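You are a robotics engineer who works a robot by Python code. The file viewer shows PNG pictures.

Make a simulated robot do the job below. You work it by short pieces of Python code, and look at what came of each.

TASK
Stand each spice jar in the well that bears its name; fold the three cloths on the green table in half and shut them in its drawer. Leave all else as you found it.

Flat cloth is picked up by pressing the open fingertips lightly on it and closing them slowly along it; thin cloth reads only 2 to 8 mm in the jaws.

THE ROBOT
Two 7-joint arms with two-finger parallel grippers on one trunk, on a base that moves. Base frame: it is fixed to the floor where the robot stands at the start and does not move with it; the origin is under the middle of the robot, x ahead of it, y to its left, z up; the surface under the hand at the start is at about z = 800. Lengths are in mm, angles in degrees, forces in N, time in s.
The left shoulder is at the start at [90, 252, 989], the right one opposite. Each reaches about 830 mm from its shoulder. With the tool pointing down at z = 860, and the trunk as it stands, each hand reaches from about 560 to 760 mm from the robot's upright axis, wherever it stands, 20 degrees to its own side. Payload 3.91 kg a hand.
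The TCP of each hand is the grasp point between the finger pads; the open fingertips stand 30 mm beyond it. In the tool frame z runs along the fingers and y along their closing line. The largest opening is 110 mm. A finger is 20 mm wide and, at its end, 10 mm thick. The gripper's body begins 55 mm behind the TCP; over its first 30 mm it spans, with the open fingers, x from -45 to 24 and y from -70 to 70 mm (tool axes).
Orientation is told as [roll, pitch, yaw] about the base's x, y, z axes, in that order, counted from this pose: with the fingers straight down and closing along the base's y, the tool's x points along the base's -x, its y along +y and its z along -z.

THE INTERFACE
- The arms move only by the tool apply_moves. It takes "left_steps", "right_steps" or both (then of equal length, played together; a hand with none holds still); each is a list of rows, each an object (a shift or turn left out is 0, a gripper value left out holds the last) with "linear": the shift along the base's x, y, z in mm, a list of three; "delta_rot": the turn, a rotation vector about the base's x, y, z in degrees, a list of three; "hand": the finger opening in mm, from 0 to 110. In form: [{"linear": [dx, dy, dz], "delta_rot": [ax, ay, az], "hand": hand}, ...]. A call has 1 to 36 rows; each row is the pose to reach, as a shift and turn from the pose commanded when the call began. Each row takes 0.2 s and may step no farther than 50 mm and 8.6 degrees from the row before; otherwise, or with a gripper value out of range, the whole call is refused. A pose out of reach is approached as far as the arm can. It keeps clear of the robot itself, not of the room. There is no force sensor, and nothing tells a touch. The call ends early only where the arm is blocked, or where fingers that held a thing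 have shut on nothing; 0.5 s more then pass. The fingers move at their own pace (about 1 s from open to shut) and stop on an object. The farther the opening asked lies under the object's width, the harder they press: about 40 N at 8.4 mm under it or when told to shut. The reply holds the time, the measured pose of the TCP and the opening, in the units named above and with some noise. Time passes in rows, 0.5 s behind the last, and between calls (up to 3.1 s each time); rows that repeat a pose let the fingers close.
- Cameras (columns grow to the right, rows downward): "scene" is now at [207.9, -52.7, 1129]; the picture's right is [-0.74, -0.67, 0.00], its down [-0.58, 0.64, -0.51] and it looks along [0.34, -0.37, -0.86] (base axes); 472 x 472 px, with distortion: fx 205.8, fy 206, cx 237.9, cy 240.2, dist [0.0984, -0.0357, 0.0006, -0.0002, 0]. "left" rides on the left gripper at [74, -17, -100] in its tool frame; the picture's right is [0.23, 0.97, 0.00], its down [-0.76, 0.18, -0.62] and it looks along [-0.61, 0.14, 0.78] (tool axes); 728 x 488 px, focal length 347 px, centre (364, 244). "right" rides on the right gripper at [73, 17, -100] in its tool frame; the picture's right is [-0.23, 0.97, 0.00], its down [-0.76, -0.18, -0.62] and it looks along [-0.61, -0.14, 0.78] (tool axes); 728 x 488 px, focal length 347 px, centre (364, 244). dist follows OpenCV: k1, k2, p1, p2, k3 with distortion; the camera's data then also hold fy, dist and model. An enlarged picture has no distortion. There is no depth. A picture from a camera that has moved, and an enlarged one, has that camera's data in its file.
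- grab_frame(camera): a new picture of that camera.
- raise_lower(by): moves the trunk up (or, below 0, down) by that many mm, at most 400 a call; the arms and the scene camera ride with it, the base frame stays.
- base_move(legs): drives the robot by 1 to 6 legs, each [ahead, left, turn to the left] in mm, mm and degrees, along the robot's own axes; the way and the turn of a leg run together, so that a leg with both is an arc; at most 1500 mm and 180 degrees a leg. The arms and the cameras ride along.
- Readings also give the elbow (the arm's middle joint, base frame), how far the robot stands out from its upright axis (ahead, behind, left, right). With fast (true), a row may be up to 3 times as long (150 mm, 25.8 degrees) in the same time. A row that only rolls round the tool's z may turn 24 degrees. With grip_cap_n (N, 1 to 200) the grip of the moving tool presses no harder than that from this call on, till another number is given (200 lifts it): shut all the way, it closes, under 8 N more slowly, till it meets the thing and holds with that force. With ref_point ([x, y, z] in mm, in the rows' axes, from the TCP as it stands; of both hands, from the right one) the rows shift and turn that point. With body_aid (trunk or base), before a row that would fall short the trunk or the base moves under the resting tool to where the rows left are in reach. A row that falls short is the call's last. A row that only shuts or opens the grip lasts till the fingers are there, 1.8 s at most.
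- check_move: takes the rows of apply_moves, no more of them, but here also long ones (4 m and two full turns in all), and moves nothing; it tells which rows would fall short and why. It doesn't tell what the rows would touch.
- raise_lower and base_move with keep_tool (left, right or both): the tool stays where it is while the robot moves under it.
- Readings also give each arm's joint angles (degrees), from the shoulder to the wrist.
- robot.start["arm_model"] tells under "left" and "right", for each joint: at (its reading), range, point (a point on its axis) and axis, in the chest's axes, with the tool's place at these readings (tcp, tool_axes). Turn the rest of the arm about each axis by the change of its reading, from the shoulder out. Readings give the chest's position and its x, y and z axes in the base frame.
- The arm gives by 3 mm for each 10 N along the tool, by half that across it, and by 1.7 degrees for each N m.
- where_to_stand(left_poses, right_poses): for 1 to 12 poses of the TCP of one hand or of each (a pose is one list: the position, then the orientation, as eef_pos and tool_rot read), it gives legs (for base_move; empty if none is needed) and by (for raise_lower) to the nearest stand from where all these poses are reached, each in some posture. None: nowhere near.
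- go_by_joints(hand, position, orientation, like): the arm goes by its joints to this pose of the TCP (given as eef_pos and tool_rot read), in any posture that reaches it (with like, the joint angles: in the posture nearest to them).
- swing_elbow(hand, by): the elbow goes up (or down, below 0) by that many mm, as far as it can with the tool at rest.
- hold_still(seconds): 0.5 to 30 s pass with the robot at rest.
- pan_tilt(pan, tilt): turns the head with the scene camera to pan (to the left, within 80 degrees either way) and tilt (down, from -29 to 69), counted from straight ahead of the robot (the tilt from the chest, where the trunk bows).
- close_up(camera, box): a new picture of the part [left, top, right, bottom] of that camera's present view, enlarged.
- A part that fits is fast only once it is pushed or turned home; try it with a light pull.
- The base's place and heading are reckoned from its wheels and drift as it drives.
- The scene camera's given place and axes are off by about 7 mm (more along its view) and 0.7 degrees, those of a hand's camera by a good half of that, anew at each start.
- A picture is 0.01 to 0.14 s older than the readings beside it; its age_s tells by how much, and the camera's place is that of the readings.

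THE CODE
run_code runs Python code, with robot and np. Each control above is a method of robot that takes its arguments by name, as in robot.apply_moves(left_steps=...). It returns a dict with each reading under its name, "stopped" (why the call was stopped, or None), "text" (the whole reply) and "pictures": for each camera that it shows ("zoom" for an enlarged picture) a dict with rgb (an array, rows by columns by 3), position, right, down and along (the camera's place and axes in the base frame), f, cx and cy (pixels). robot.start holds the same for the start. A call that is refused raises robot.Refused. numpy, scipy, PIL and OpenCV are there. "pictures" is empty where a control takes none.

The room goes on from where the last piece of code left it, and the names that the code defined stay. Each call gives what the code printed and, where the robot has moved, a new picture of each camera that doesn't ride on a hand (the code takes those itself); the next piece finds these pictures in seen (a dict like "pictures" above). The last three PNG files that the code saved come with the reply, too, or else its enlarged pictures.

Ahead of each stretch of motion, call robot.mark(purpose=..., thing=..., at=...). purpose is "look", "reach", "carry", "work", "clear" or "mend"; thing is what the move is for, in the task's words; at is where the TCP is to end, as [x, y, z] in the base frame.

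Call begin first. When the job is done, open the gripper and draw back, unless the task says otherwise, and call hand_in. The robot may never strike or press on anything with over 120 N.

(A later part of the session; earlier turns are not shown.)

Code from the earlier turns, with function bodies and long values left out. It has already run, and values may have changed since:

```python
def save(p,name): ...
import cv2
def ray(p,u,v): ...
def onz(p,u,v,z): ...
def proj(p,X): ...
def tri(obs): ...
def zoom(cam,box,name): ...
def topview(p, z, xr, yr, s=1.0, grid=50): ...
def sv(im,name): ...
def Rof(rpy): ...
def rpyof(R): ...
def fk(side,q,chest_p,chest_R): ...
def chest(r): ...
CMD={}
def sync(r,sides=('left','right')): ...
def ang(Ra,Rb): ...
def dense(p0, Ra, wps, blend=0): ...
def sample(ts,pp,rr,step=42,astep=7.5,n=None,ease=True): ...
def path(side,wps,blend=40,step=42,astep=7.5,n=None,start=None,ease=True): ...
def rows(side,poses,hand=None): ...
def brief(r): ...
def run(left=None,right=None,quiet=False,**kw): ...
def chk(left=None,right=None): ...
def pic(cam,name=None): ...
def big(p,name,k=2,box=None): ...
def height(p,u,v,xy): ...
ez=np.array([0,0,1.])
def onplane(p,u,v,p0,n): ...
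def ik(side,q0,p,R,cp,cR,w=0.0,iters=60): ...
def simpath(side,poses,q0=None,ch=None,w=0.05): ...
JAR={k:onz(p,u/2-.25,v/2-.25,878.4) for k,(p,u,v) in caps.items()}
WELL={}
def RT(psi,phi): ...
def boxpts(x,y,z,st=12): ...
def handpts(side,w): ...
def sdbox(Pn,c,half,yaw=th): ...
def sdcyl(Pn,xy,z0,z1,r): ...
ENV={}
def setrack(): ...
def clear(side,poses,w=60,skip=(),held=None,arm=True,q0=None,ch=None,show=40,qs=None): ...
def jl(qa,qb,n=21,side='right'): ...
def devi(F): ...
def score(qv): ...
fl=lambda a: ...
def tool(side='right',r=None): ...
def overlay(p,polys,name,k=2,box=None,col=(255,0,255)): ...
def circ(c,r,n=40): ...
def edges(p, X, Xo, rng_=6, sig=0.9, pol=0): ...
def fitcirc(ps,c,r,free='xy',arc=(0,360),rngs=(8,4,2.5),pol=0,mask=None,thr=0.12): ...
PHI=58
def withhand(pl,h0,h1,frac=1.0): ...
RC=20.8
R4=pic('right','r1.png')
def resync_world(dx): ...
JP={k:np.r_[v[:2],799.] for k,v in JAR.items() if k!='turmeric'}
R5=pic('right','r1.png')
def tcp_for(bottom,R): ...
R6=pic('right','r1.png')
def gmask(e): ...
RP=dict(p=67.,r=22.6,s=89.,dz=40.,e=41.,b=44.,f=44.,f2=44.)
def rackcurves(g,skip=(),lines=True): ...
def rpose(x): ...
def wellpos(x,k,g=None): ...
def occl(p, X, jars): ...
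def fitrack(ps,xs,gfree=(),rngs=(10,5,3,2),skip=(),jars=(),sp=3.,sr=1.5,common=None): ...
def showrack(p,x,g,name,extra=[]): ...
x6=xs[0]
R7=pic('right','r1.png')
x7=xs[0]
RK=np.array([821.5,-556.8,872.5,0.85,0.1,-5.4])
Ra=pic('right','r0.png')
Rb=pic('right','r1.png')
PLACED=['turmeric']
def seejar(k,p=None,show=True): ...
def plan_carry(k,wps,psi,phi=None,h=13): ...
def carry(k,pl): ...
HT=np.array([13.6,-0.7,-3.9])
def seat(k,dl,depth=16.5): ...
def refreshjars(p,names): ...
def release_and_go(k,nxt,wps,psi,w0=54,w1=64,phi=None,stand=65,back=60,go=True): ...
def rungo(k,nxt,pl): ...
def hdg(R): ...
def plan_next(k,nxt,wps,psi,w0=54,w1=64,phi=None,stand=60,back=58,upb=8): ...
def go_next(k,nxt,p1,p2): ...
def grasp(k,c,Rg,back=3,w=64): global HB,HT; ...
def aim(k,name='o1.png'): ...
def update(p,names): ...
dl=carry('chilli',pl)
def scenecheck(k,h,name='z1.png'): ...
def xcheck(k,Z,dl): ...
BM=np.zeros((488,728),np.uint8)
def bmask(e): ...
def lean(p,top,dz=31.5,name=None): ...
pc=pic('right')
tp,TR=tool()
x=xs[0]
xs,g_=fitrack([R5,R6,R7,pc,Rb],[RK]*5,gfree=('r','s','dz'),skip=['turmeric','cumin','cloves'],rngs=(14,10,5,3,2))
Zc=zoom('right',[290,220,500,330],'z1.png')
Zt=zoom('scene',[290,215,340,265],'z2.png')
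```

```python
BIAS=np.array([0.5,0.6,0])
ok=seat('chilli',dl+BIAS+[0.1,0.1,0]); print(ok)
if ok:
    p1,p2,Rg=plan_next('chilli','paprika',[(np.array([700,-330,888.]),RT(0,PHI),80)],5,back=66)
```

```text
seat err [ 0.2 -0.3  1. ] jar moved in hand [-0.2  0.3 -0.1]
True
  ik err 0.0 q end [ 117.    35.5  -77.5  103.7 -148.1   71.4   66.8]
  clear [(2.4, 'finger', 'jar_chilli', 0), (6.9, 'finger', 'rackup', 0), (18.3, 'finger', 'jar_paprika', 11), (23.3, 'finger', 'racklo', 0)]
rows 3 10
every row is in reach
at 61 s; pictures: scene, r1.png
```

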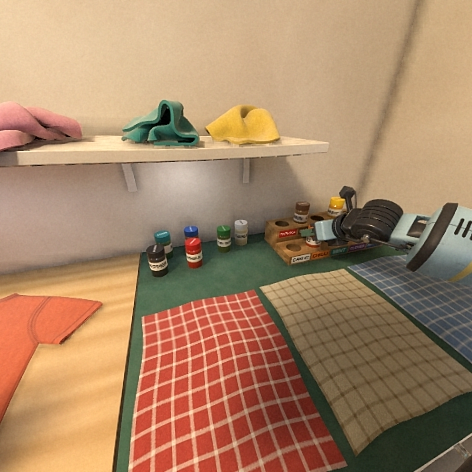

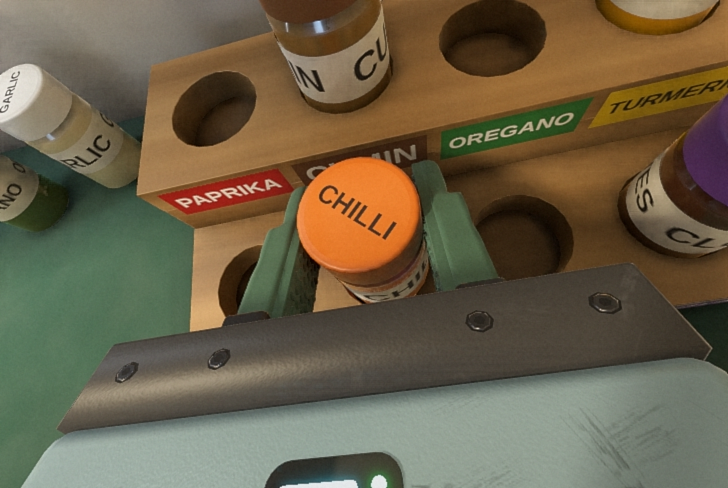

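```python
PHI=63
p1,p2,Rg=plan_next('chilli','paprika',[(np.array([700,-330,888.]),RT(0,60),80)],5,back=66)
go_next('chilli','paprika',p1,p2)
p=pic('right','r0.png');c,f=seejar('paprika',p); update(p,['pepper','oregano','nutmeg','mint'])
assert abs(f[0][3]-20.8)<0.8 and np.linalg.norm(c-JAR['paprika'])<8
p=grasp('paprika',c,Rg); update(p,['pepper','oregano','nutmeg','mint'])
g=CMD['right'][0]
pl=plan_carry('paprika',[(g+[-18,-8,28],Rg,20),(np.array([775,-330,912.]),RT(8,PHI),50),(np.array([760,-415,935.]),RT(10,PHI),20),(np.array([790,-425,951.]),RT(10,PHI),15)],10)
```

```text
ik err 0.0 q end [ 115.1   36.3  -77.8  105.6 -155.    69.8   69.8]
  clear [(2.4, 'finger', 'jar_chilli', 0), (6.9, 'finger', 'rackup', 0), (18.0, 'finger', 'jar_paprika', 11), (23.3, 'finger', 'racklo', 0)]
rows 3 10
every row is in reach
q [111.2, 35.3, -72.9, 105.5, -156.4, 71.5, 66.7] elbow [458.9, -421.8, 918.0] w 63.2
paprika (array([ 834.1, -136.3,  876. ,   20.9]), 72, 0.21674094140942846) [ 833.9 -136.4  876.2   20.8]
 upd pepper [841.4 -38.4 876. ] (array([837.1, -41.2, 876. ,  20.7]), 72, 0.047624907595590155)
 upd oregano [ 874.9 -240.2  876. ] (array([ 874.1, -241. ,  876. ,   20.7]), 48, 0.2318387550354305)
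 upd mint [916.7 -64.7 876. ] (array([918.5, -64.6, 876. ,  13. ]), 65, 0.47680218381861594)
  ik err 0.0 q end [ 116.5   30.7  -81.9   90.2 -154.7   59.6   68.5]
  clear [(9.3, 'finger', 'jar_paprika', 3)]
width 40.8 HT [14.1 -0.7 -3.3] [14.3 -0.6 -3.5] (72, 0.2282413688866301) elbow [473.0, -392.9, 909.9]
 upd pepper [837.1 -41.2 876. ] (array([837.9, -38.9, 876. ,  21.1]), 72, 0.23899781672820836)
 upd oregano [ 874.9 -240.2  876. ] (array([ 875.2, -241.4,  876. ,   20.8]), 55, 0.16565262248470172)
 upd nutmeg [ 910.4 -146.5  876. ] (array([ 910.2, -148.3,  876. ,   20.9]), 72, 0.019767815918946954)
 upd mint [916.7 -64.7 876. ] (array([912. , -64.9, 876. ,  21. ]), 72, 0.21105109250575155)
  ik err 0.0 q end [ 121.5   60.1  -73.6   80.5 -107.8   39.6   14.7]
  clear [(3.6, 'held', 'rackup', 7), (7.4, 'finger', 'jar_cumin', 10), (13.7, 'held', 'table', 0), (23.2, 'cam', 'shelf', 7), (24.0, 'held', 'jar_cumin', 10), (24.5, 'finger', 'rackup', 6), (24.6, 'finger', 'jar_oregano', 2), (26.4, 'held', 'racklo', 6), (28.0, 'body', 'jar_chilli', 7), (28.4, 'held', 'jar_chilli', 8)]
rows 11 hover [ 830.7 -425.3  950.4]
every row is in reach
at 67 s; pictures: scene, r0.png, r1.png
```

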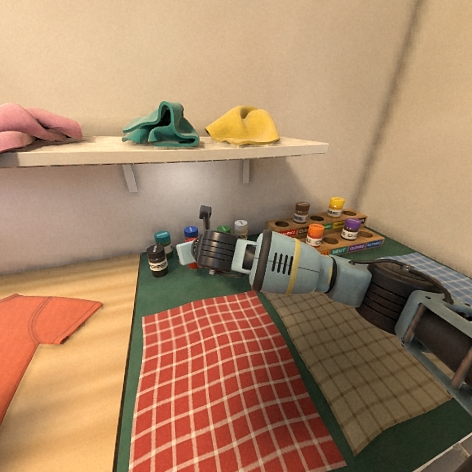

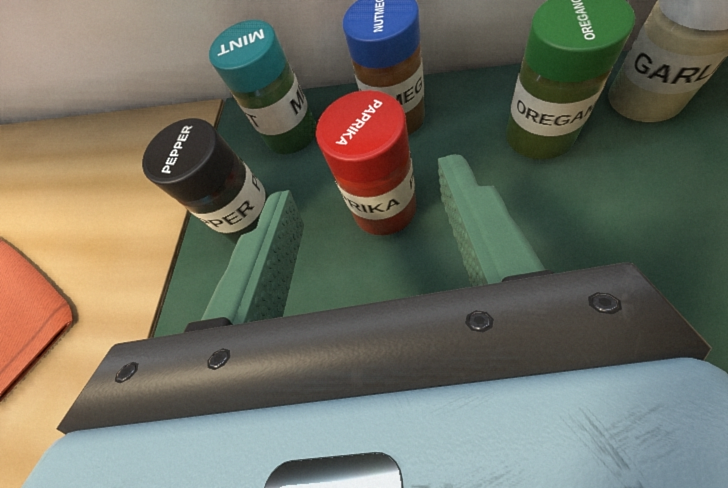

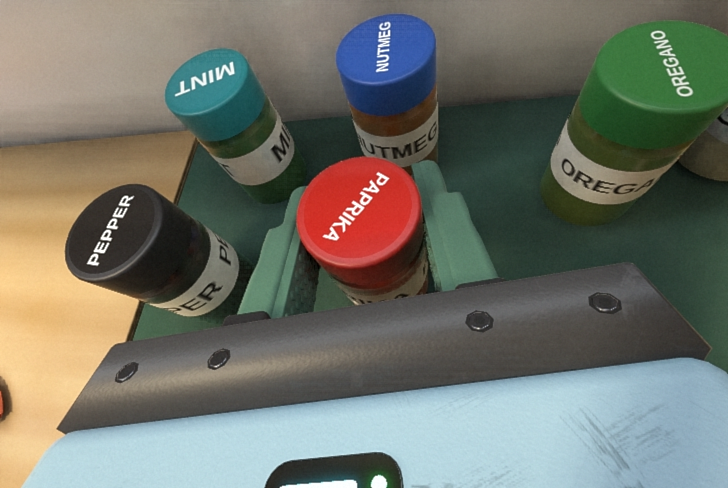

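```python
def setrack():
    yaw=np.radians(-5.35); c1=WELL['mint'].copy();c2=WELL['oregano'].copy()
    ENV['racklo']=lambda Pn: sdbox(Pn,c1-[0,0,15],[41,172,15],yaw)
    ENV['rackup']=lambda Pn: sdbox(Pn,c2-[0,0,35],[41,172,35],yaw)
RK=np.array([821.8,-558,872.8,0.8,0.2,-5.35])
for k in WELL: WELL[k]=wellpos(RK,k)
for k in PLACED: JP[k]=WELL[k]-[0,0,16]
setrack()
pl=plan_carry('paprika',[(g+[-22,-8,28],Rg,20),(np.array([762,-330,912.]),RT(6,PHI),50),(np.array([752,-415,940.]),RT(6,PHI),20),(np.array([785,-425,952.]),RT(6,PHI),15)],6)
dl=carry('paprika',pl)
Zt=scenecheck('paprika',13); xcheck('paprika',Zt,dl+BIAS)
```

```text
ik err 0.0 q end [ 121.1   59.8  -73.1   82.2 -115.3   41.6   23.1]
  clear [(7.2, 'finger', 'jar_cumin', 10), (12.5, 'held', 'rackup', 8), (13.2, 'held', 'table', 0), (18.6, 'cam', 'shelf', 7), (21.8, 'wrist', 'shelf', 10), (24.3, 'held', 'jar_cumin', 10), (27.3, 'held', 'jar_chilli', 8), (28.5, 'held', 'racklo', 6), (29.5, 'finger', 'rackup', 6)]
rows 11 hover [ 830.8 -426.2  950.6]
every row is in reach
q [117.6, 59.1, -67.5, 82.1, -116.3, 43.3, 21.4] elbow [372.9, -524.1, 966.0] err [0.4 0.  0.3]
jar in hand moved [ 0.  -0.2  0.4]
rack [ 821.4 -557.6  873.5    0.4    0.6   -5.5] 25 0.08 corr [ -0.4   0.3 -13.7]
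scene: jar offset,width [(0.0, 42.0), (0.5, 41.3), (0.6, 41.2), (0.7, 43.6)] hand cam says -0.8 well fit (array([ 835.9, -434.4,  874.6,   22.8]), 72, 0.00436297168031419)
at 70 s; pictures: scene, o1.png, z1.png
```

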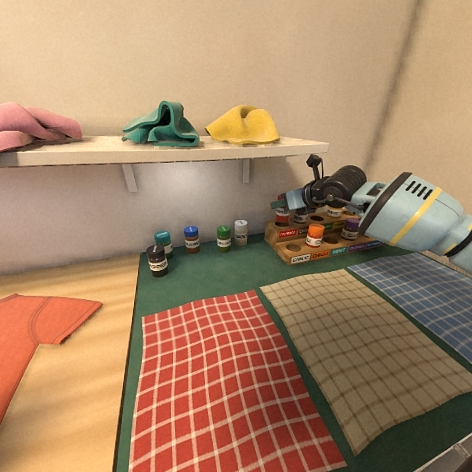

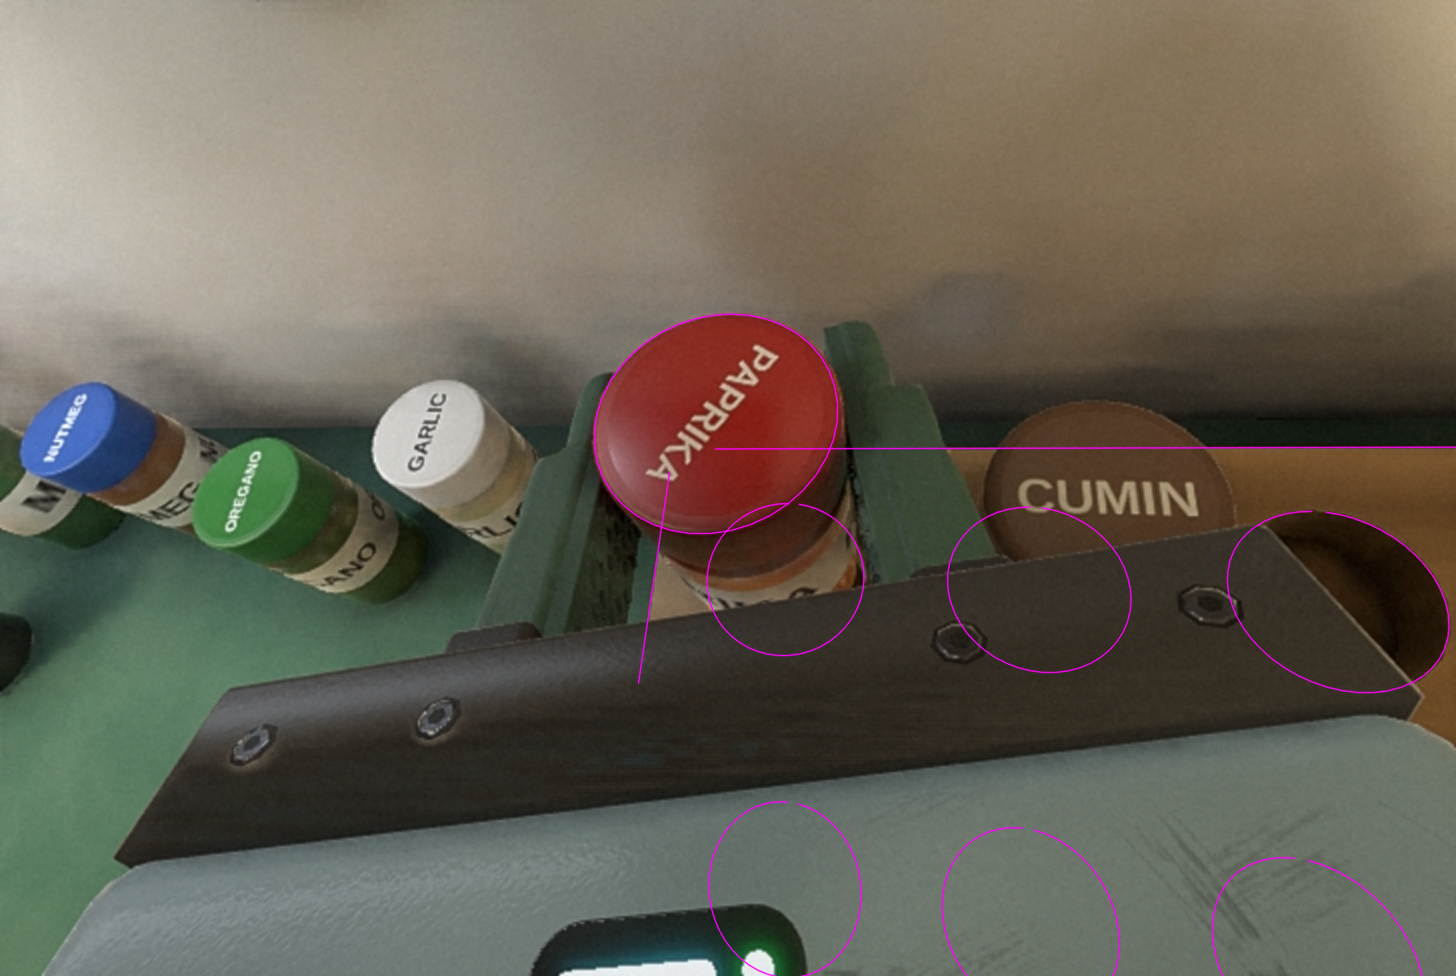

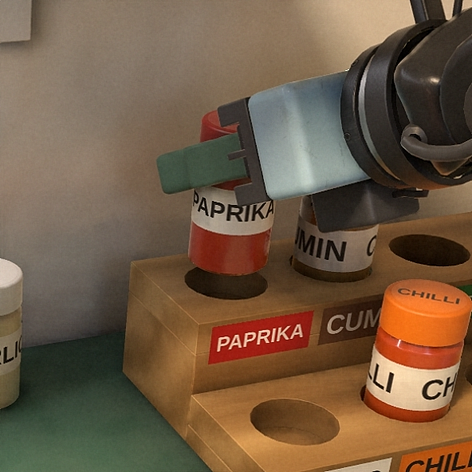

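```python
pc=pic('right'); xs,_=fitrack([pc],[RK],jars=[JP[j] for j in JP],skip=PLACED,rngs=(14,10,5,3,2)); x=xs[0]; tp,TR=tool()
Zc=zoom('right',[290,220,500,330],'z1.png')
Rr,t=rpose(x)
overlay(Zc,[c[1]@Rr.T+t for c in rackcurves(RP)]+[circ(tp+TR@HT-[0,0,h]-BIAS,21.7) for h in (57,74)],'o1.png')
print(fitcirc(pc,wellpos(x,'cumin')+[0,0,61],RC,'xy',mask=gmask)[0],wellpos(x,'cumin'))
```

```text
[ 827.  -491.6  934.8   20.8] [ 828.1 -491.2  873.8]
at 70 s; pictures: z1.png, o1.png
```

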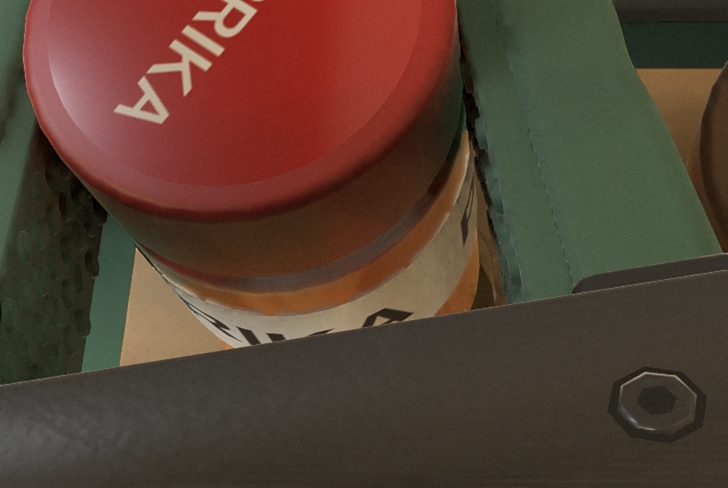

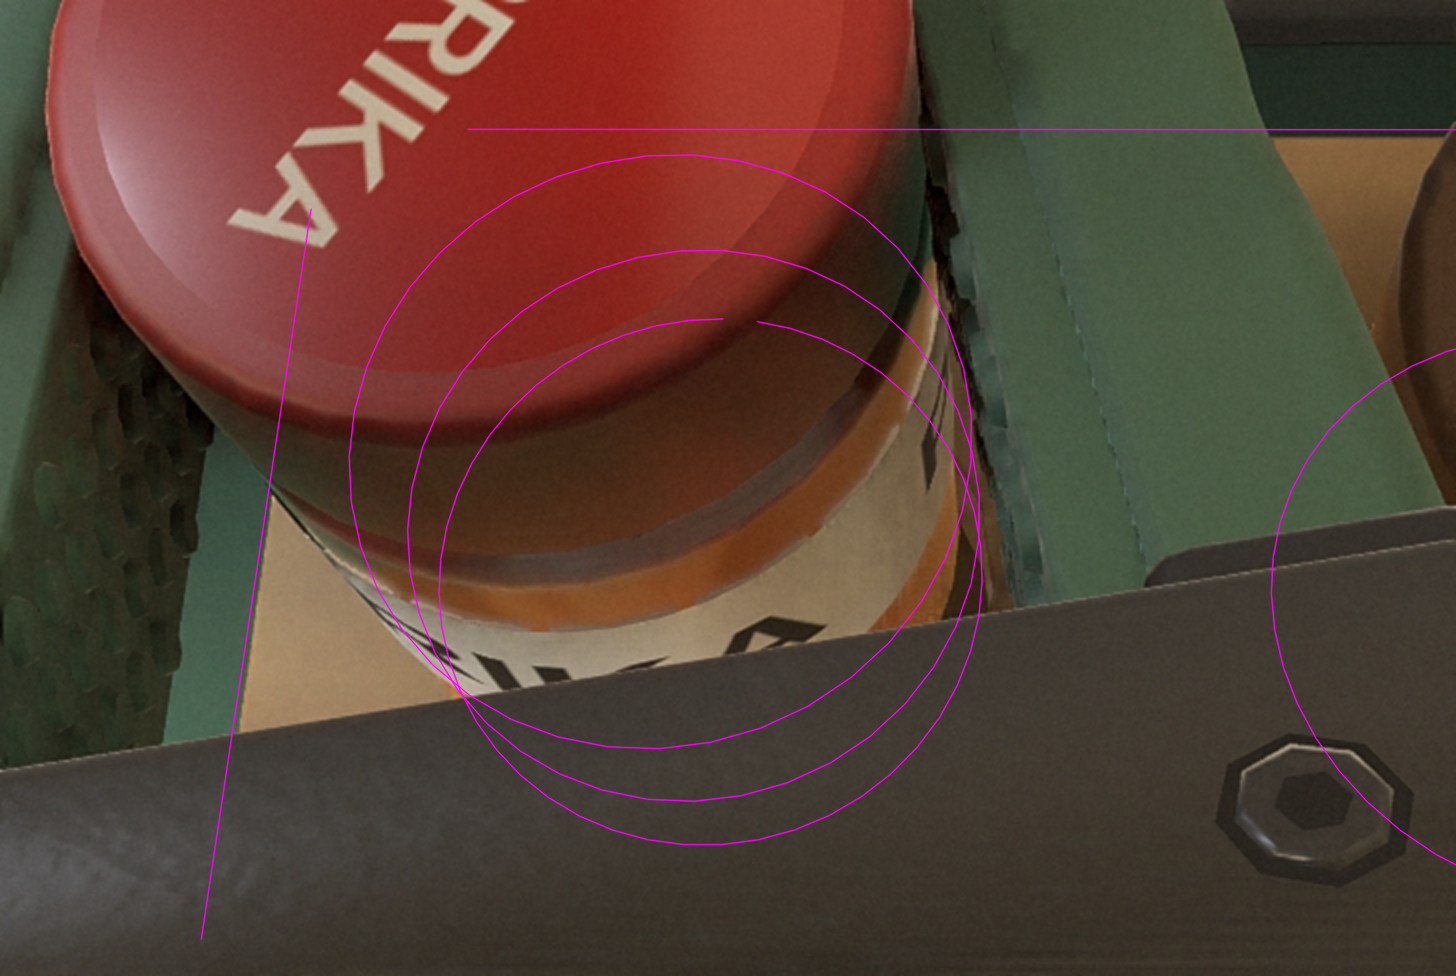

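```python
ok=seat('paprika',np.array([-0.6,-0.2,dl[2]])); print(ok)
if ok:
    p1,p2,Rg=plan_next('paprika','pepper',[(np.array([755,-330,905.]),RT(6,PHI),50)],12,w0=50,back=66,upb=0)
```

```text
seat err [-0.  -0.5  0.5] jar moved in hand [-0.2 -0.   0.4]
True
  ik err 0.0 q end [ 117.6   25.2  -80.9   98.2 -154.4   66.7   69.3]
  clear [(0.1, 'finger', 'jar_cumin', 0), (2.7, 'finger', 'jar_paprika', 0), (10.7, 'body', 'jar_chilli', 0), (14.8, 'finger', 'jar_chilli', 2), (15.5, 'finger', 'jar_pepper', 12), (18.8, 'finger', 'rackup', 4), (20.7, 'body', 'jar_cumin', 0)]
rows 3 11
every row is in reach
at 71 s; pictures: scene, r1.png
```

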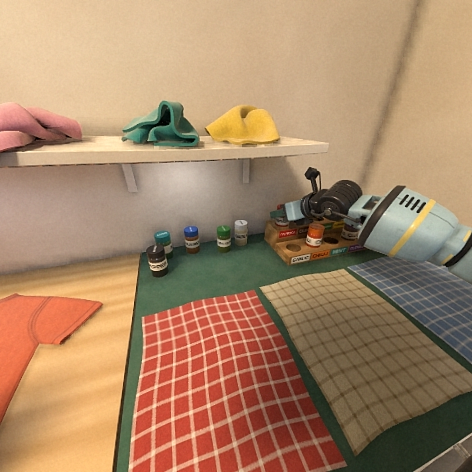

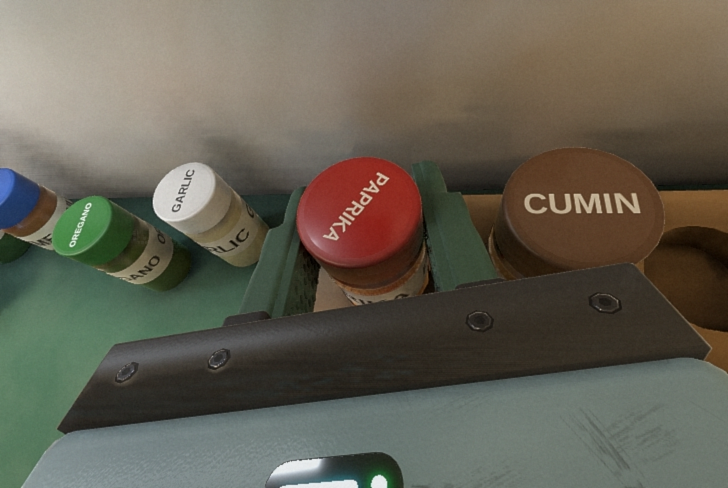

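```python
tp,TR=tool(); pc=pic('right')
for uv in [(465,195),(496,275),(444,165)]: print(TR.T@(onplane(pc,*uv,tp+TR[:,0]*9,TR[:,0])-tp))
def handpts(side,w):
    sy=17 if side=='right' else -17
    parts={'finger':np.concatenate([boxpts((-10,10),(w/2,w/2+10.5),(10,30),7),boxpts((-10,10),(-w/2-10.5,-w/2),(10,30),7),boxpts((-10,10),(w/2,w/2+16),(-55,10),7),boxpts((-10,10),(-w/2-16,-w/2),(-55,10),7)]),
      'body':np.concatenate([boxpts((-25,25),(-70,70),(-70,-55)),boxpts((-27,27),(-62,62),(-125,-70)),boxpts((-50,-25),(-27,27),(-105,-62))]),
      'cam':np.concatenate([boxpts((55,105),(sy-26,sy+30),(-135,-82)),boxpts((30,90),(sy-15,sy+15),(-170,-120))])}
    return parts
p1,p2,Rg=plan_next('paprika','pepper',[(np.array([752,-330,910.]),RT(6,PHI),50)],12,w0=49,back=66,upb=8)
go_next('paprika','pepper',p1,p2)
p=pic('right','r0.png');c,f=seejar('pepper',p); update(p,['oregano','nutmeg','mint'])
assert abs(f[0][3]-20.8)<0.8 and np.linalg.norm(c-JAR['pepper'])<8
p=grasp('pepper',c,Rg); update(p,['oregano','nutmeg','mint'])
g=CMD['right'][0]
pl=plan_carry('pepper',[(g+[-30,-12,28],Rg,25),(np.array([690,-330,900.]),RT(2,PHI),80),(np.array([665,-480,940.]),RT(-6,PHI),60),(np.array([700,-640,972.]),RT(-14,PHI),60),(np.array([780,-680,958.]),RT(-16,PHI),20)],-16)
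```

```text
[ 9.  35.7 -0.4]
[  9.   34.7 -38.6]
[ 9.  32.9 23.3]
  ik err 0.0 q end [ 117.7   25.2  -81.1   98.2 -154.3   66.7   69.5]
  clear [(2.2, 'finger', 'jar_paprika', 0), (2.6, 'finger', 'jar_cumin', 0), (9.6, 'body', 'jar_chilli', 0), (15.7, 'finger', 'jar_pepper', 12), (21.2, 'body', 'jar_cumin', 0), (21.3, 'finger', 'jar_chilli', 2), (25.1, 'finger', 'rackup', 0)]
rows 3 11
every row is in reach
q [112.2, 24.1, -73.8, 98.2, -156.5, 68.9, 64.2] elbow [486.9, -362.9, 915.3] w 62.8
pepper (array([836.9, -41.1, 876. ,  20.6]), 72, 0.19476816784993317) [838.  -40.7 874.8  20.8]
  ik err 0.0 q end [ 118.4   19.3  -84.3   82.4 -153.4   56.5   67.5]
  clear [(8.6, 'finger', 'jar_pepper', 3)]
width 41.0 HT [13.9 -1.1 -3.8] [14.1 -1.1 -4.1] (72, 0.2779455402484658) elbow [496.1, -331.0, 913.0]
 upd nutmeg [ 910.2 -148.3  876. ] (array([ 909.7, -148.4,  876. ,   20.4]), 28, 0.19957099043232246)
 upd mint [912.  -64.9 876. ] (array([911.3, -66.1, 876. ,  20.8]), 72, 0.022773815084432682)
  ik err 0.0 q end [ 121.8   61.9  -68.5   47.9 -103.6   38.2    0.2]
  clear [(8.5, 'finger', 'jar_turmeric', 18), (10.1, 'held', 'jar_cloves', 15), (10.7, 'held', 'table', 0), (11.2, 'held', 'rackup', 19), (20.1, 'held', 'jar_turmeric', 18), (22.6, 'held', 'racklo', 9)]
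rows 20 hover [ 806.2 -691.1  946.8]
every row is in reach
at 77 s; pictures: scene, r0.png, r1.png
```

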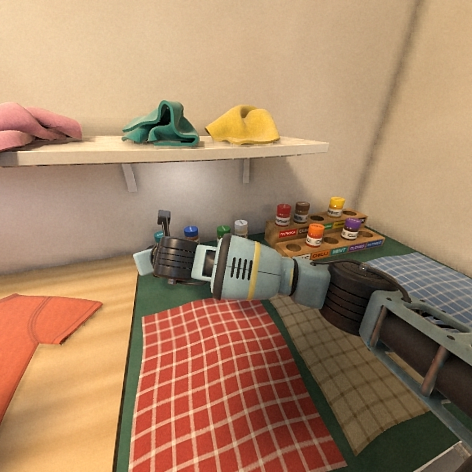

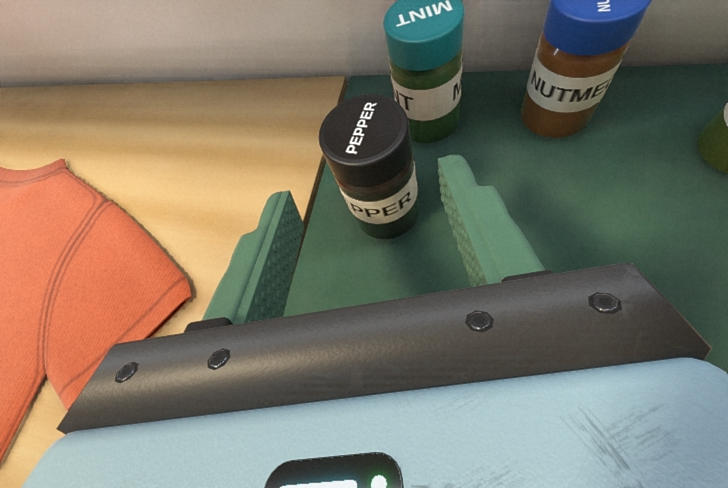

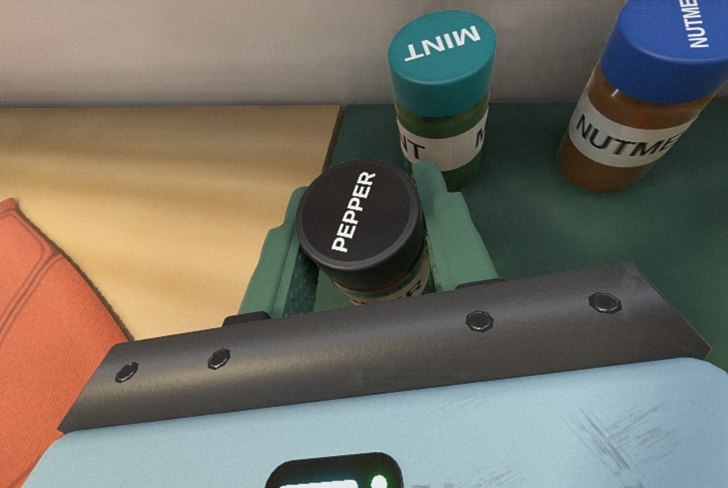

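```python
pl=plan_carry('pepper',[(g+[-30,-12,28],Rg,25),(np.array([690,-330,900.]),RT(2,PHI),80),(np.array([665,-480,930.]),RT(-5,PHI),60),(np.array([675,-665,960.]),RT(-10,PHI),70),(np.array([775,-685,955.]),RT(-10,PHI),20)],-10)
```

```text
ik err 0.0 q end [121.8  60.8 -66.4  42.8 -91.6  39.6 -15.9]
  clear [(9.7, 'finger', 'jar_turmeric', 20), (10.5, 'held', 'table', 0), (11.2, 'held', 'rackup', 20), (13.8, 'held', 'jar_cloves', 16), (18.5, 'held', 'racklo', 9), (23.4, 'held', 'jar_turmeric', 20)]
rows 21 hover [ 806.2 -691.4  946.8]
every row is in reach
at 77 s; pictures: scene
```

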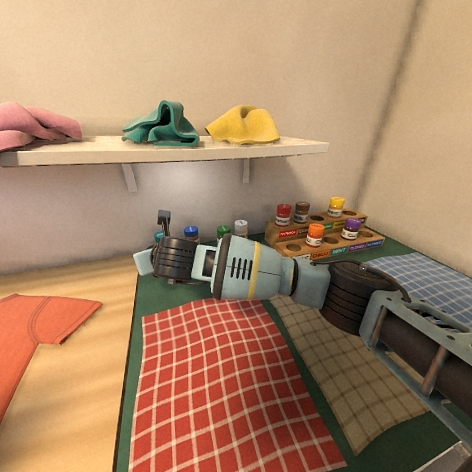

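```python
pl=plan_carry('pepper',[(g+[-30,-12,28],Rg,25),(np.array([690,-330,902.]),RT(2,PHI),80),(np.array([665,-480,935.]),RT(-5,PHI),60),(np.array([675,-665,965.]),RT(-10,PHI),70),(np.array([775,-687,959.]),RT(-10,PHI),20)],-10,h=17)
dl=carry('pepper',pl)
Zt=scenecheck('pepper',13)
try: xcheck('pepper',Zt,dl)
except Exception as e: print(e)
```

```text
ik err 0.0 q end [122.3  60.7 -66.3  42.6 -91.9  40.1 -15.9]
  clear [(10.5, 'held', 'table', 0), (10.6, 'finger', 'jar_turmeric', 20), (14.8, 'held', 'jar_cloves', 16), (15.2, 'held', 'rackup', 20), (21.0, 'held', 'racklo', 9), (23.4, 'held', 'jar_turmeric', 20)]
rows 21 hover [ 806.2 -691.4  950.8]
every row is in reach
q [118.6, 60.0, -58.5, 42.7, -96.4, 41.5, -16.0] elbow [368.0, -528.0, 976.0] err [ 0.2 -0.5  0.4]
jar in hand moved [-0.1  0.5 -0.9]
rack [ 821.4 -557.6  879.1    0.     0.    -5.9] 16 0.0 corr [-1.7  1.  -9.2]
scene: jar offset,width [(-2.4, 42.2), (-2.3, 42.3), (-2.2, 42.4), (0.7, 48.8)] hand cam says 0.8 well fit (array([ 810.6, -709. ,  871. ,   22.8]), 72, 0.005986717995310465)
at 81 s; pictures: scene, o1.png, z1.png
```

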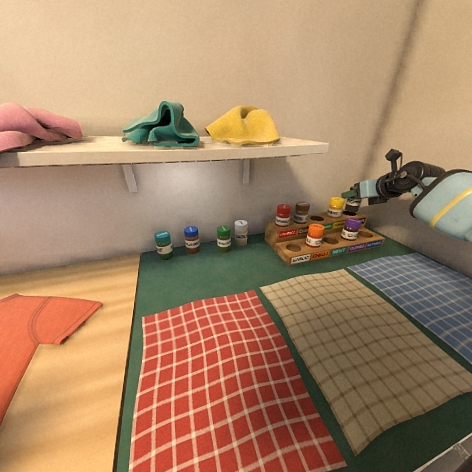

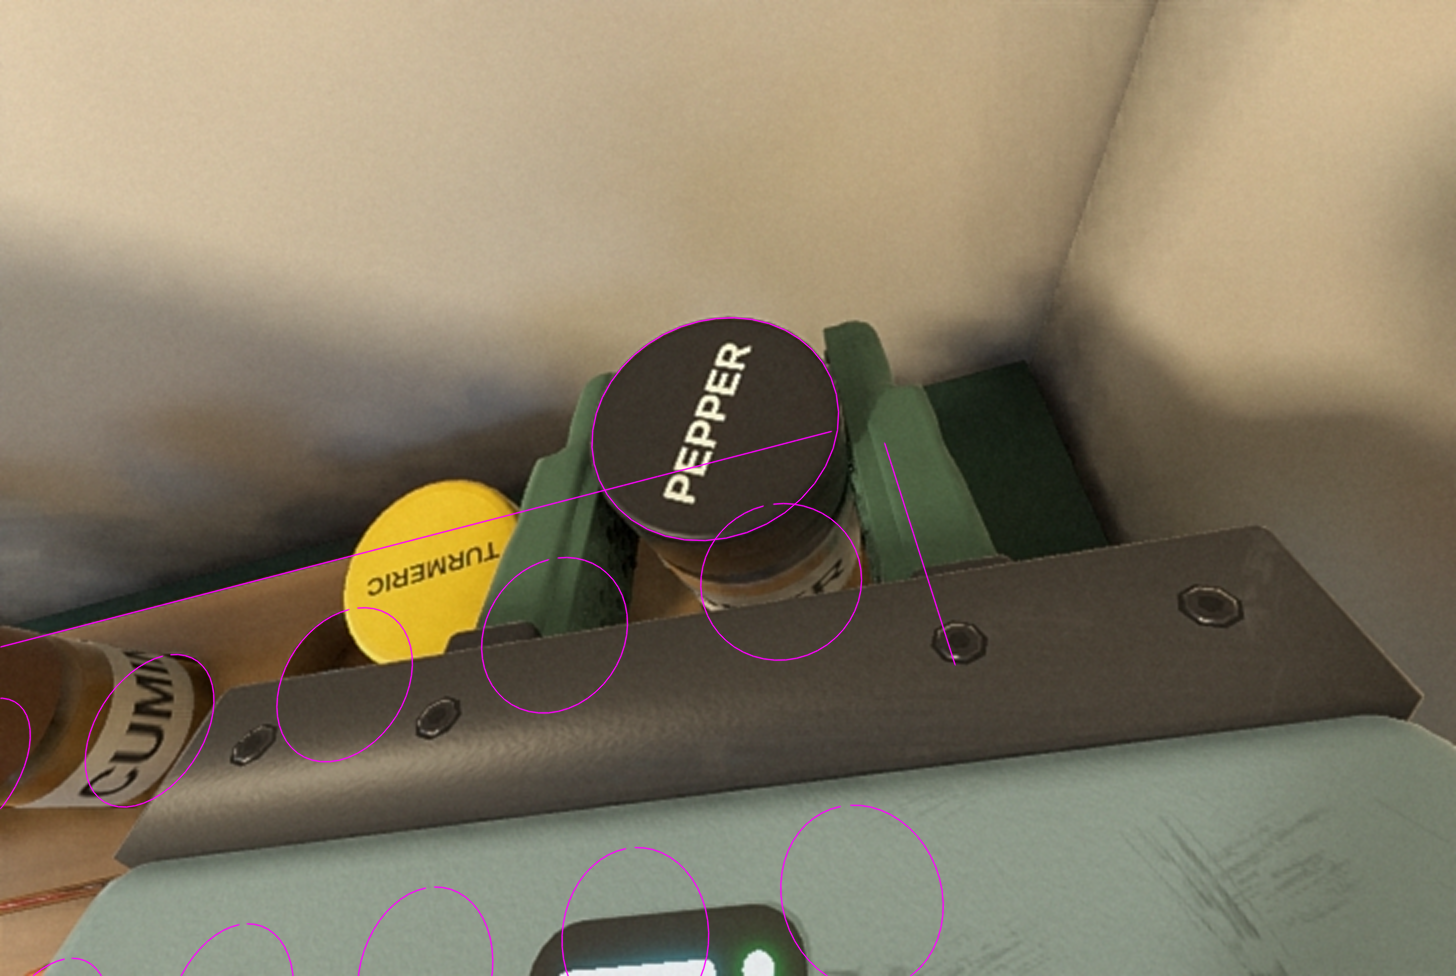

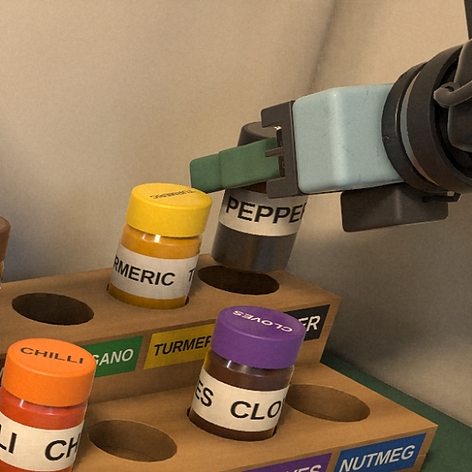

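```python
def torack(x,X): R,t=rpose(x); return (np.atleast_2d(X)-t)@R
def fromrack(x,X): R,t=rpose(x); return np.atleast_2d(X)@R.T+t
def onrackz(p,x,u,v,z): R,t=rpose(x); return torack(x,onplane(p,u,v,t+R[:,2]*z,R[:,2]))[0]
xa=fitrack([Ra],[RK],jars=[JP['turmeric']])[0][0]
print('corner',onrackz(R6,x6,592.5,130.5,-73),onrackz(R7,x7,600.5,117.5,-73),onrackz(Ra,xa,574,80.5,-73))
cor=(onrackz(R6,x6,592.5,130.5,-73)+onrackz(R7,x7,600.5,117.5,-73))/2
def fitline(p,x,A,B,out,rg=4):
    X=A+(B-A)*np.linspace(0,1,20)[:,None]
    e,n,s=edges(p,fromrack(x,X),fromrack(x,X+out),rg); return np.array([onrackz(p,x,*ee,A[2]) for ee in e])
for p_,x_ in ((R6,x6),(R7,x7),(Ra,xa)):
    a=fitline(p_,x_,cor+[-10,0,0],cor+[-90,0,0],[0,1,0]); b=fitline(p_,x_,cor+[0,10,0],cor+[0,90,0],[1,0,0])
    print(a[[0,10,19],1],b[[0,10,19],0],np.median(a[:,1]),np.median(b[:,0]))
tc=fitcirc(Ra,fromrack(xa,[0,-66.7,61.4])[0],RC,'xy'); tcr=torack(xa,tc[0][:3])[0]; print('turmeric cap',tcr)
pc=pic('right'); big(pc,'z1.png',3,box=[130,160,600,360])
```

```text
corner [  88.8 -248.4  -73. ] [  88.7 -248.9  -73. ] [  87.8 -248.9  -73. ]
[-248.3 -247.8 -249.9] [89.9 90.2 91.1] -248.30442586884857 90.16081288226513
[-248.3 -251.2 -248. ] [89.8 90.1 90.1] -248.31860455795047 90.06041748570581
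[-250.1 -248.5 -248.3] [89.3 91.4 86.9] -248.56500308855453 89.95414163553423
turmeric cap [ -1.3 -66.1  61.4]
at 81 s; pictures: z1.png
```

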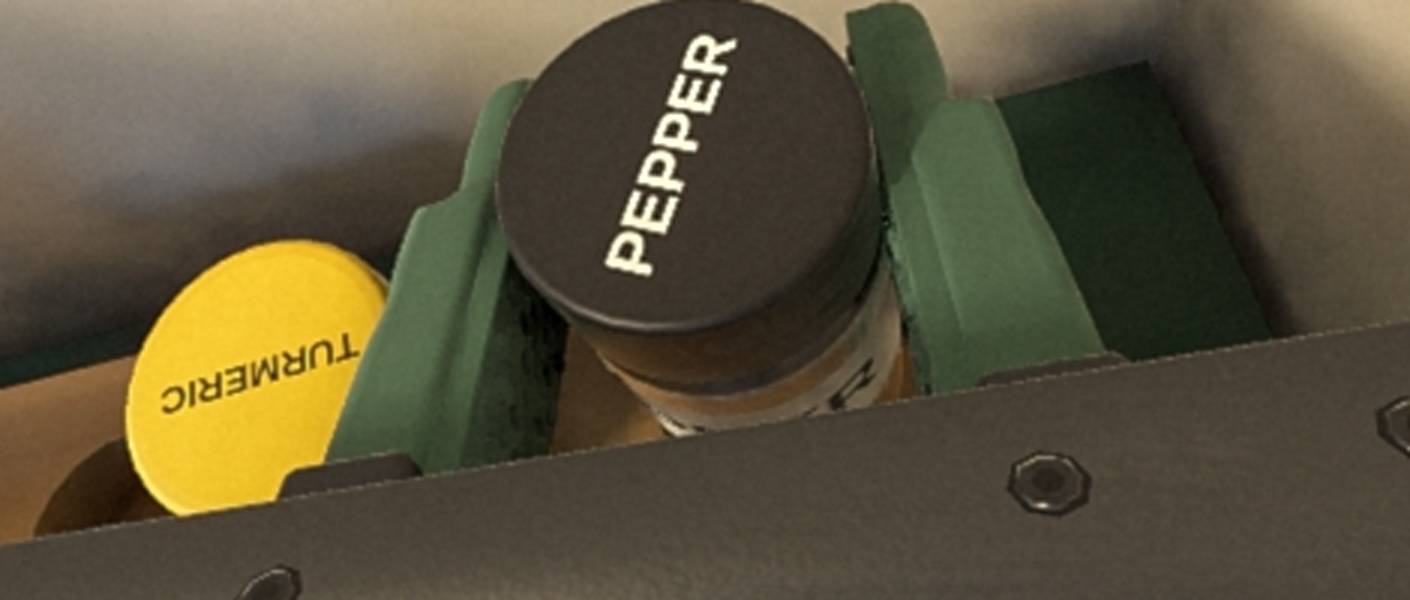

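```python
_rc=rackcurves
CAPS={'turmeric':tcr}
def rackcurves(g,skip=(),lines=True):
    C=_rc(g,skip,lines)
    t=np.linspace(0.02,0.98,24)[:,None]
    A=np.array([90.,-248.4,-73]); 
    X=A+np.array([-150,0,0])*t; C.append(('tR',X,X+[0,-1,0],0))
    X=A+np.array([0,60,0])*t; C.append(('tB',X,X+[1,0,0],0))
    a=np.linspace(0,2*np.pi,48,endpoint=False);U=np.stack([np.cos(a),np.sin(a),0*a],1)
    for k,c in CAPS.items(): C.append(('cap'+k,c+RC*U,c+(RC+1)*U,0))
    return C
def occl(p,X,jars):
    m=np.zeros(len(X),bool);o=np.array(p['position'])
    for v in jars:
        if abs(X[:,2].mean()-v[2]-77)<8 and np.linalg.norm(X[:,:2].mean(0)-v[:2])<8: continue
        for s in np.linspace(0.0,0.55,23): m|=sdcyl(X+(o-X)*s,v,v[2],v[2]+77,21.5)<3
    return m
tp,TR=tool()
xs,_=fitrack([pc],[np.array([821.5,-557,877,0.7,0,-5.4])],jars=[JP[j] for j in JP],skip=PLACED,rngs=(8,5,3,2)); x=xs[0]
print(x,fitrack.n,fitrack.med); dl=wellpos(x,'pepper')-(tp+TR@HT-[0,0,77]); print(dl)
Zc=zoom('right',[140,160,590,360],'z1.png')
Rr,t=rpose(x)
overlay(Zc,[c[1]@Rr.T+t for c in rackcurves(RP)]+[circ(tp+TR@HT-[0,0,h],21.5) for h in (31.5,57,74)],'o1.png')
Zc=zoom('right',[290,220,500,330],'z1.png')
overlay(Zc,[c[1]@Rr.T+t for c in rackcurves(RP)]+[circ(tp+TR@HT-[0,0,h],21.5) for h in (31.5,57,74)],'o2.png')
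xcheck('pepper',Zt,dl)
Zt2=zoom('scene',[332,190,377,235],'z2.png');big(Zt2,'z2.png')
```

```text
[ 821.7 -558.   878.6    1.1    0.    -5.3] 66 0.028256584053394814
[  0.    0.6 -12.2]
scene: jar offset,width [(-2.4, 42.2), (-2.3, 42.3), (-2.2, 42.4), (0.7, 48.8)] hand cam says -0.4 well fit (array([ 810.6, -709. ,  871. ,   22.8]), 72, 0.005986717995310465)
at 81 s; pictures: z1.png, o2.png, z2.png
```

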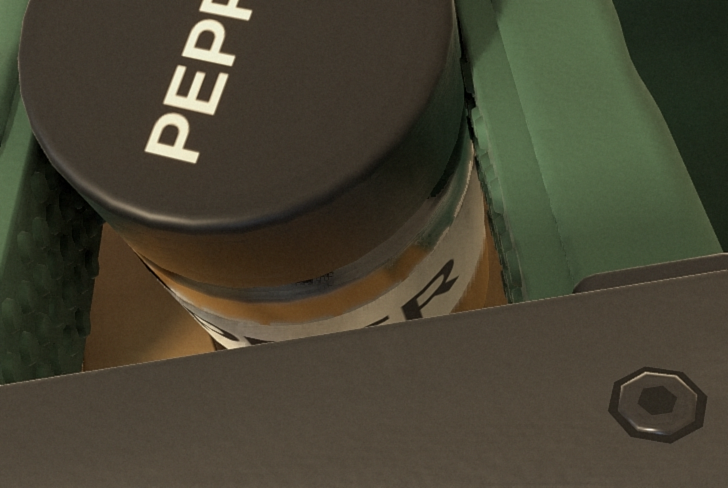

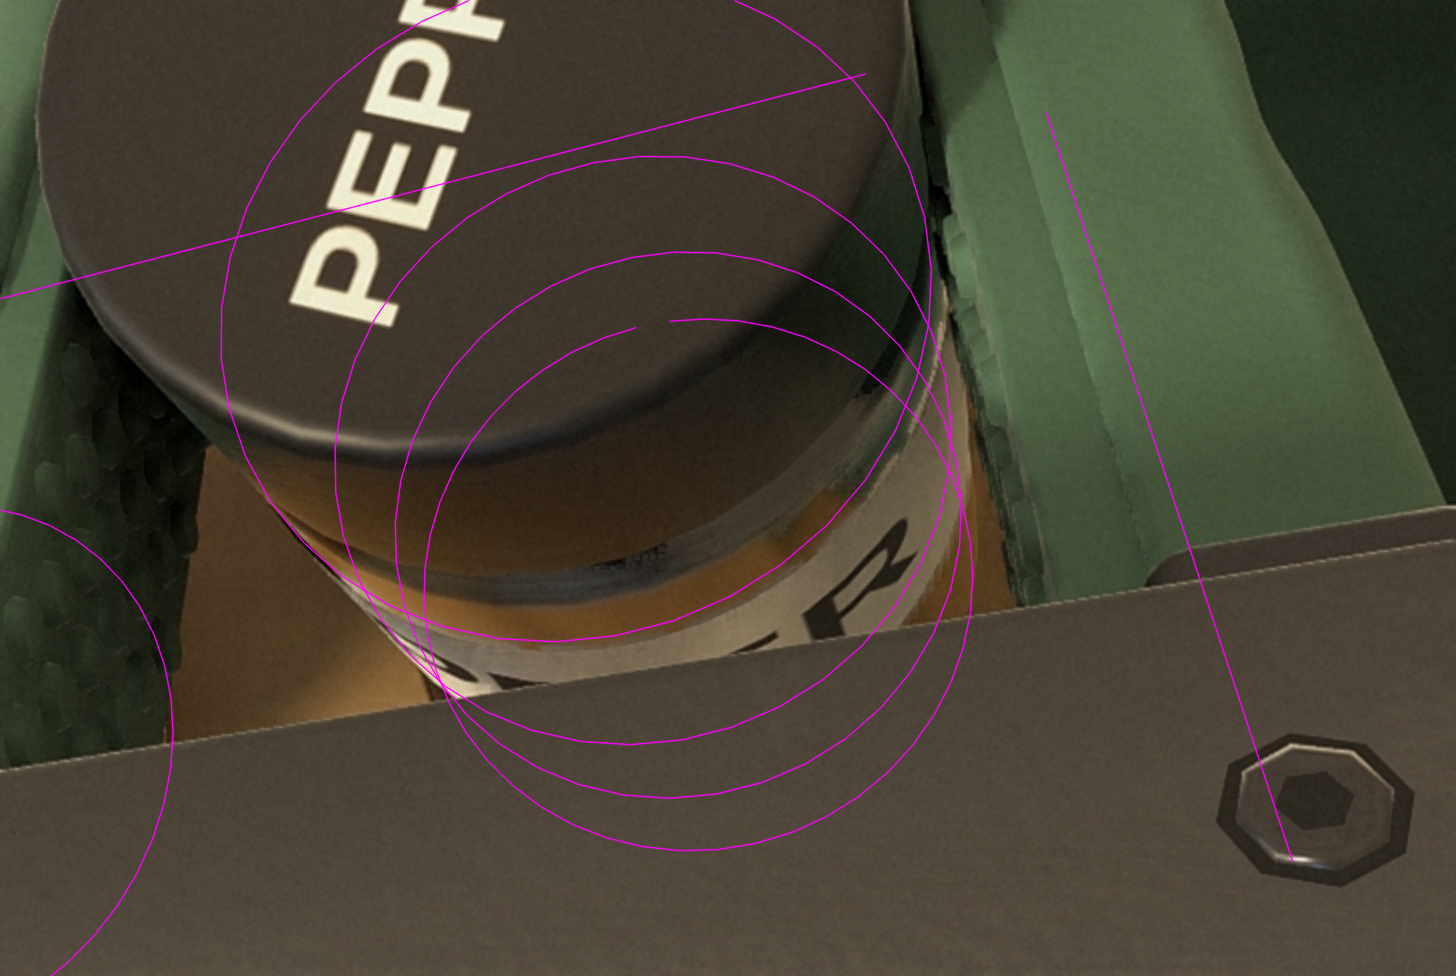

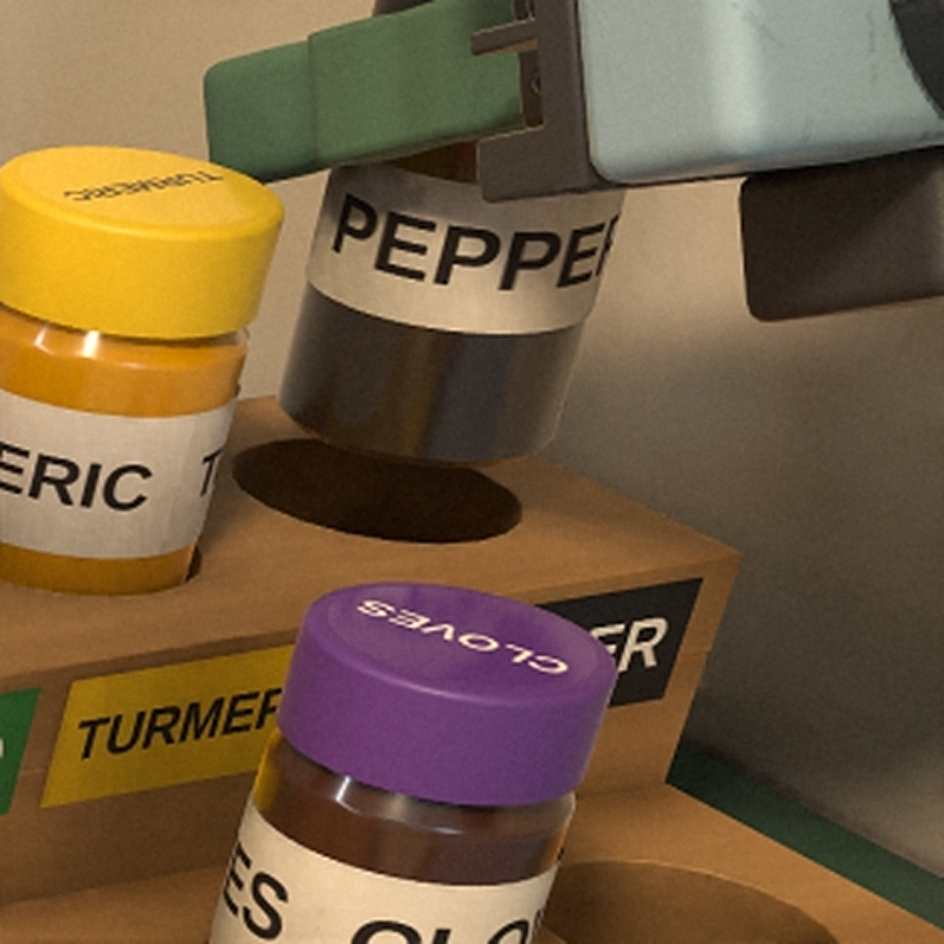

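```python
ok=seat('pepper',np.array([1.3,1.5,-12.2])); print(ok)
if ok:
    p1,p2,Rg=plan_next('pepper','oregano',[(np.array([700,-600,945.]),RT(-8,PHI),50),(np.array([700,-440,940.]),RT(-4,PHI),60),(np.array([745,-310,905.]),RT(0,PHI),50)],0,w0=50,w1=58,back=62,upb=15)
```

```text
seat err [-0.   0.3  0.2] jar moved in hand [ 0.   0.5 -0.8]
True
  ik err 0.0 q end [ 111.1   43.3  -71.1   97.7 -152.4   61.8   61.2]
  clear [(2.9, 'finger', 'jar_pepper', 0), (3.4, 'finger', 'jar_turmeric', 0), (17.7, 'body', 'jar_cloves', 0), (18.2, 'finger', 'jar_chilli', 9), (19.4, 'finger', 'jar_oregano', 15), (25.4, 'finger', 'jar_cloves', 3), (26.8, 'finger', 'rackup', 0), (27.6, 'body', 'jar_turmeric', 0), (28.9, 'cam', 'shelf', 10)]
rows 3 13
every row is in reach
at 82 s; pictures: scene, r1.png
```

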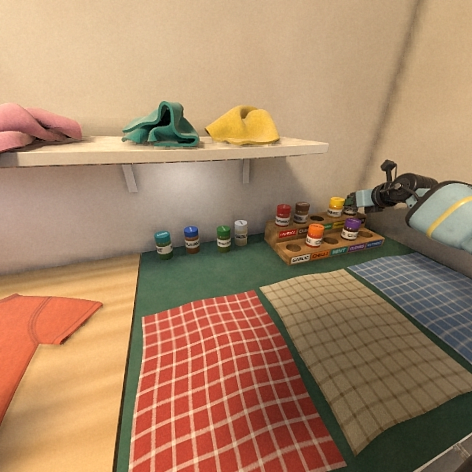

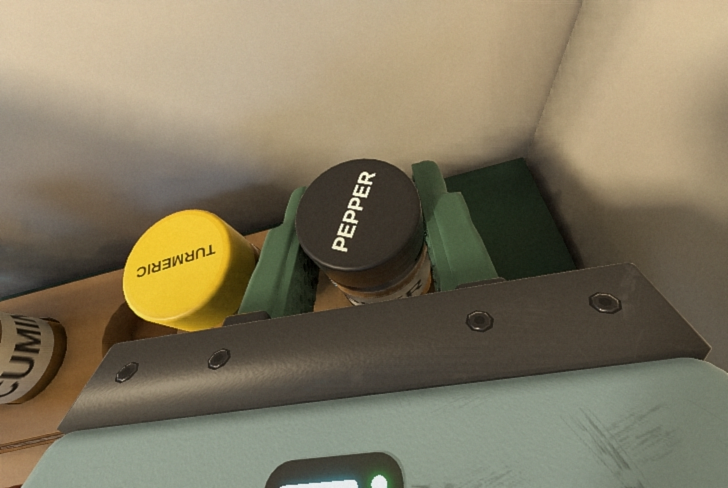

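```python
p1,p2,Rg=plan_next('pepper','oregano',[(np.array([700,-600,945.]),RT(-8,PHI),50),(np.array([700,-440,940.]),RT(-4,PHI),60),(np.array([745,-310,905.]),RT(-3,PHI),50)],-3,w0=50,w1=56,back=62,upb=15)
go_next('pepper','oregano',p1,p2)
p=pic('right','r0.png');c,f=seejar('oregano',p); update(p,['garlic','nutmeg','mint'])
assert abs(f[0][3]-20.8)<0.8 and np.linalg.norm(c-JAR['oregano'])<8
g=np.r_[c[:2],862.5]-3*hdg(Rg); clear('right',path('right',[(g,Rg)],step=10),w=56,show=20)
Zt=zoom('scene',[265,180,395,280],'z1.png')
```

```text
ik err 0.0 q end [ 112.4   42.1  -73.    97.5 -154.2   64.9   64.9]
  clear [(2.9, 'finger', 'jar_pepper', 0), (3.4, 'finger', 'jar_turmeric', 0), (17.7, 'body', 'jar_cloves', 0), (18.5, 'finger', 'jar_chilli', 9), (18.7, 'finger', 'jar_oregano', 15), (25.4, 'finger', 'jar_cloves', 3), (26.8, 'finger', 'rackup', 0), (27.6, 'body', 'jar_turmeric', 0), (29.1, 'cam', 'shelf', 10)]
rows 3 13
every row is in reach
q [109.5, 41.3, -68.5, 97.4, -154.8, 66.0, 62.2] elbow [438.9, -452.1, 917.1] w 56.0
oregano (array([ 875.4, -240.4,  876. ,   20.8]), 71, 0.20484139539454527) [ 875.6 -240.4  875.8   20.8]
 upd garlic [ 892. -309.  876.] (array([ 891.6, -307.7,  876. ,   20.9]), 71, 0.04175247901513128)
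 upd nutmeg [ 910.2 -148.3  876. ] (array([ 910.6, -146.9,  876. ,   21. ]), 72, 0.1926385738257361)
 upd mint [911.3 -66.1 876. ] (array([912.7, -62.5, 876. ,  21.2]), 72, 0.22383159169895928)
  ik err 0.0 q end [ 118.7   36.1  -83.8   81.1 -151.5   53.2   66.8]
  clear [(2.7, 'finger', 'jar_garlic', 7), (5.5, 'finger', 'jar_oregano', 7)]
at 87 s; pictures: scene, r0.png, z1.png
```

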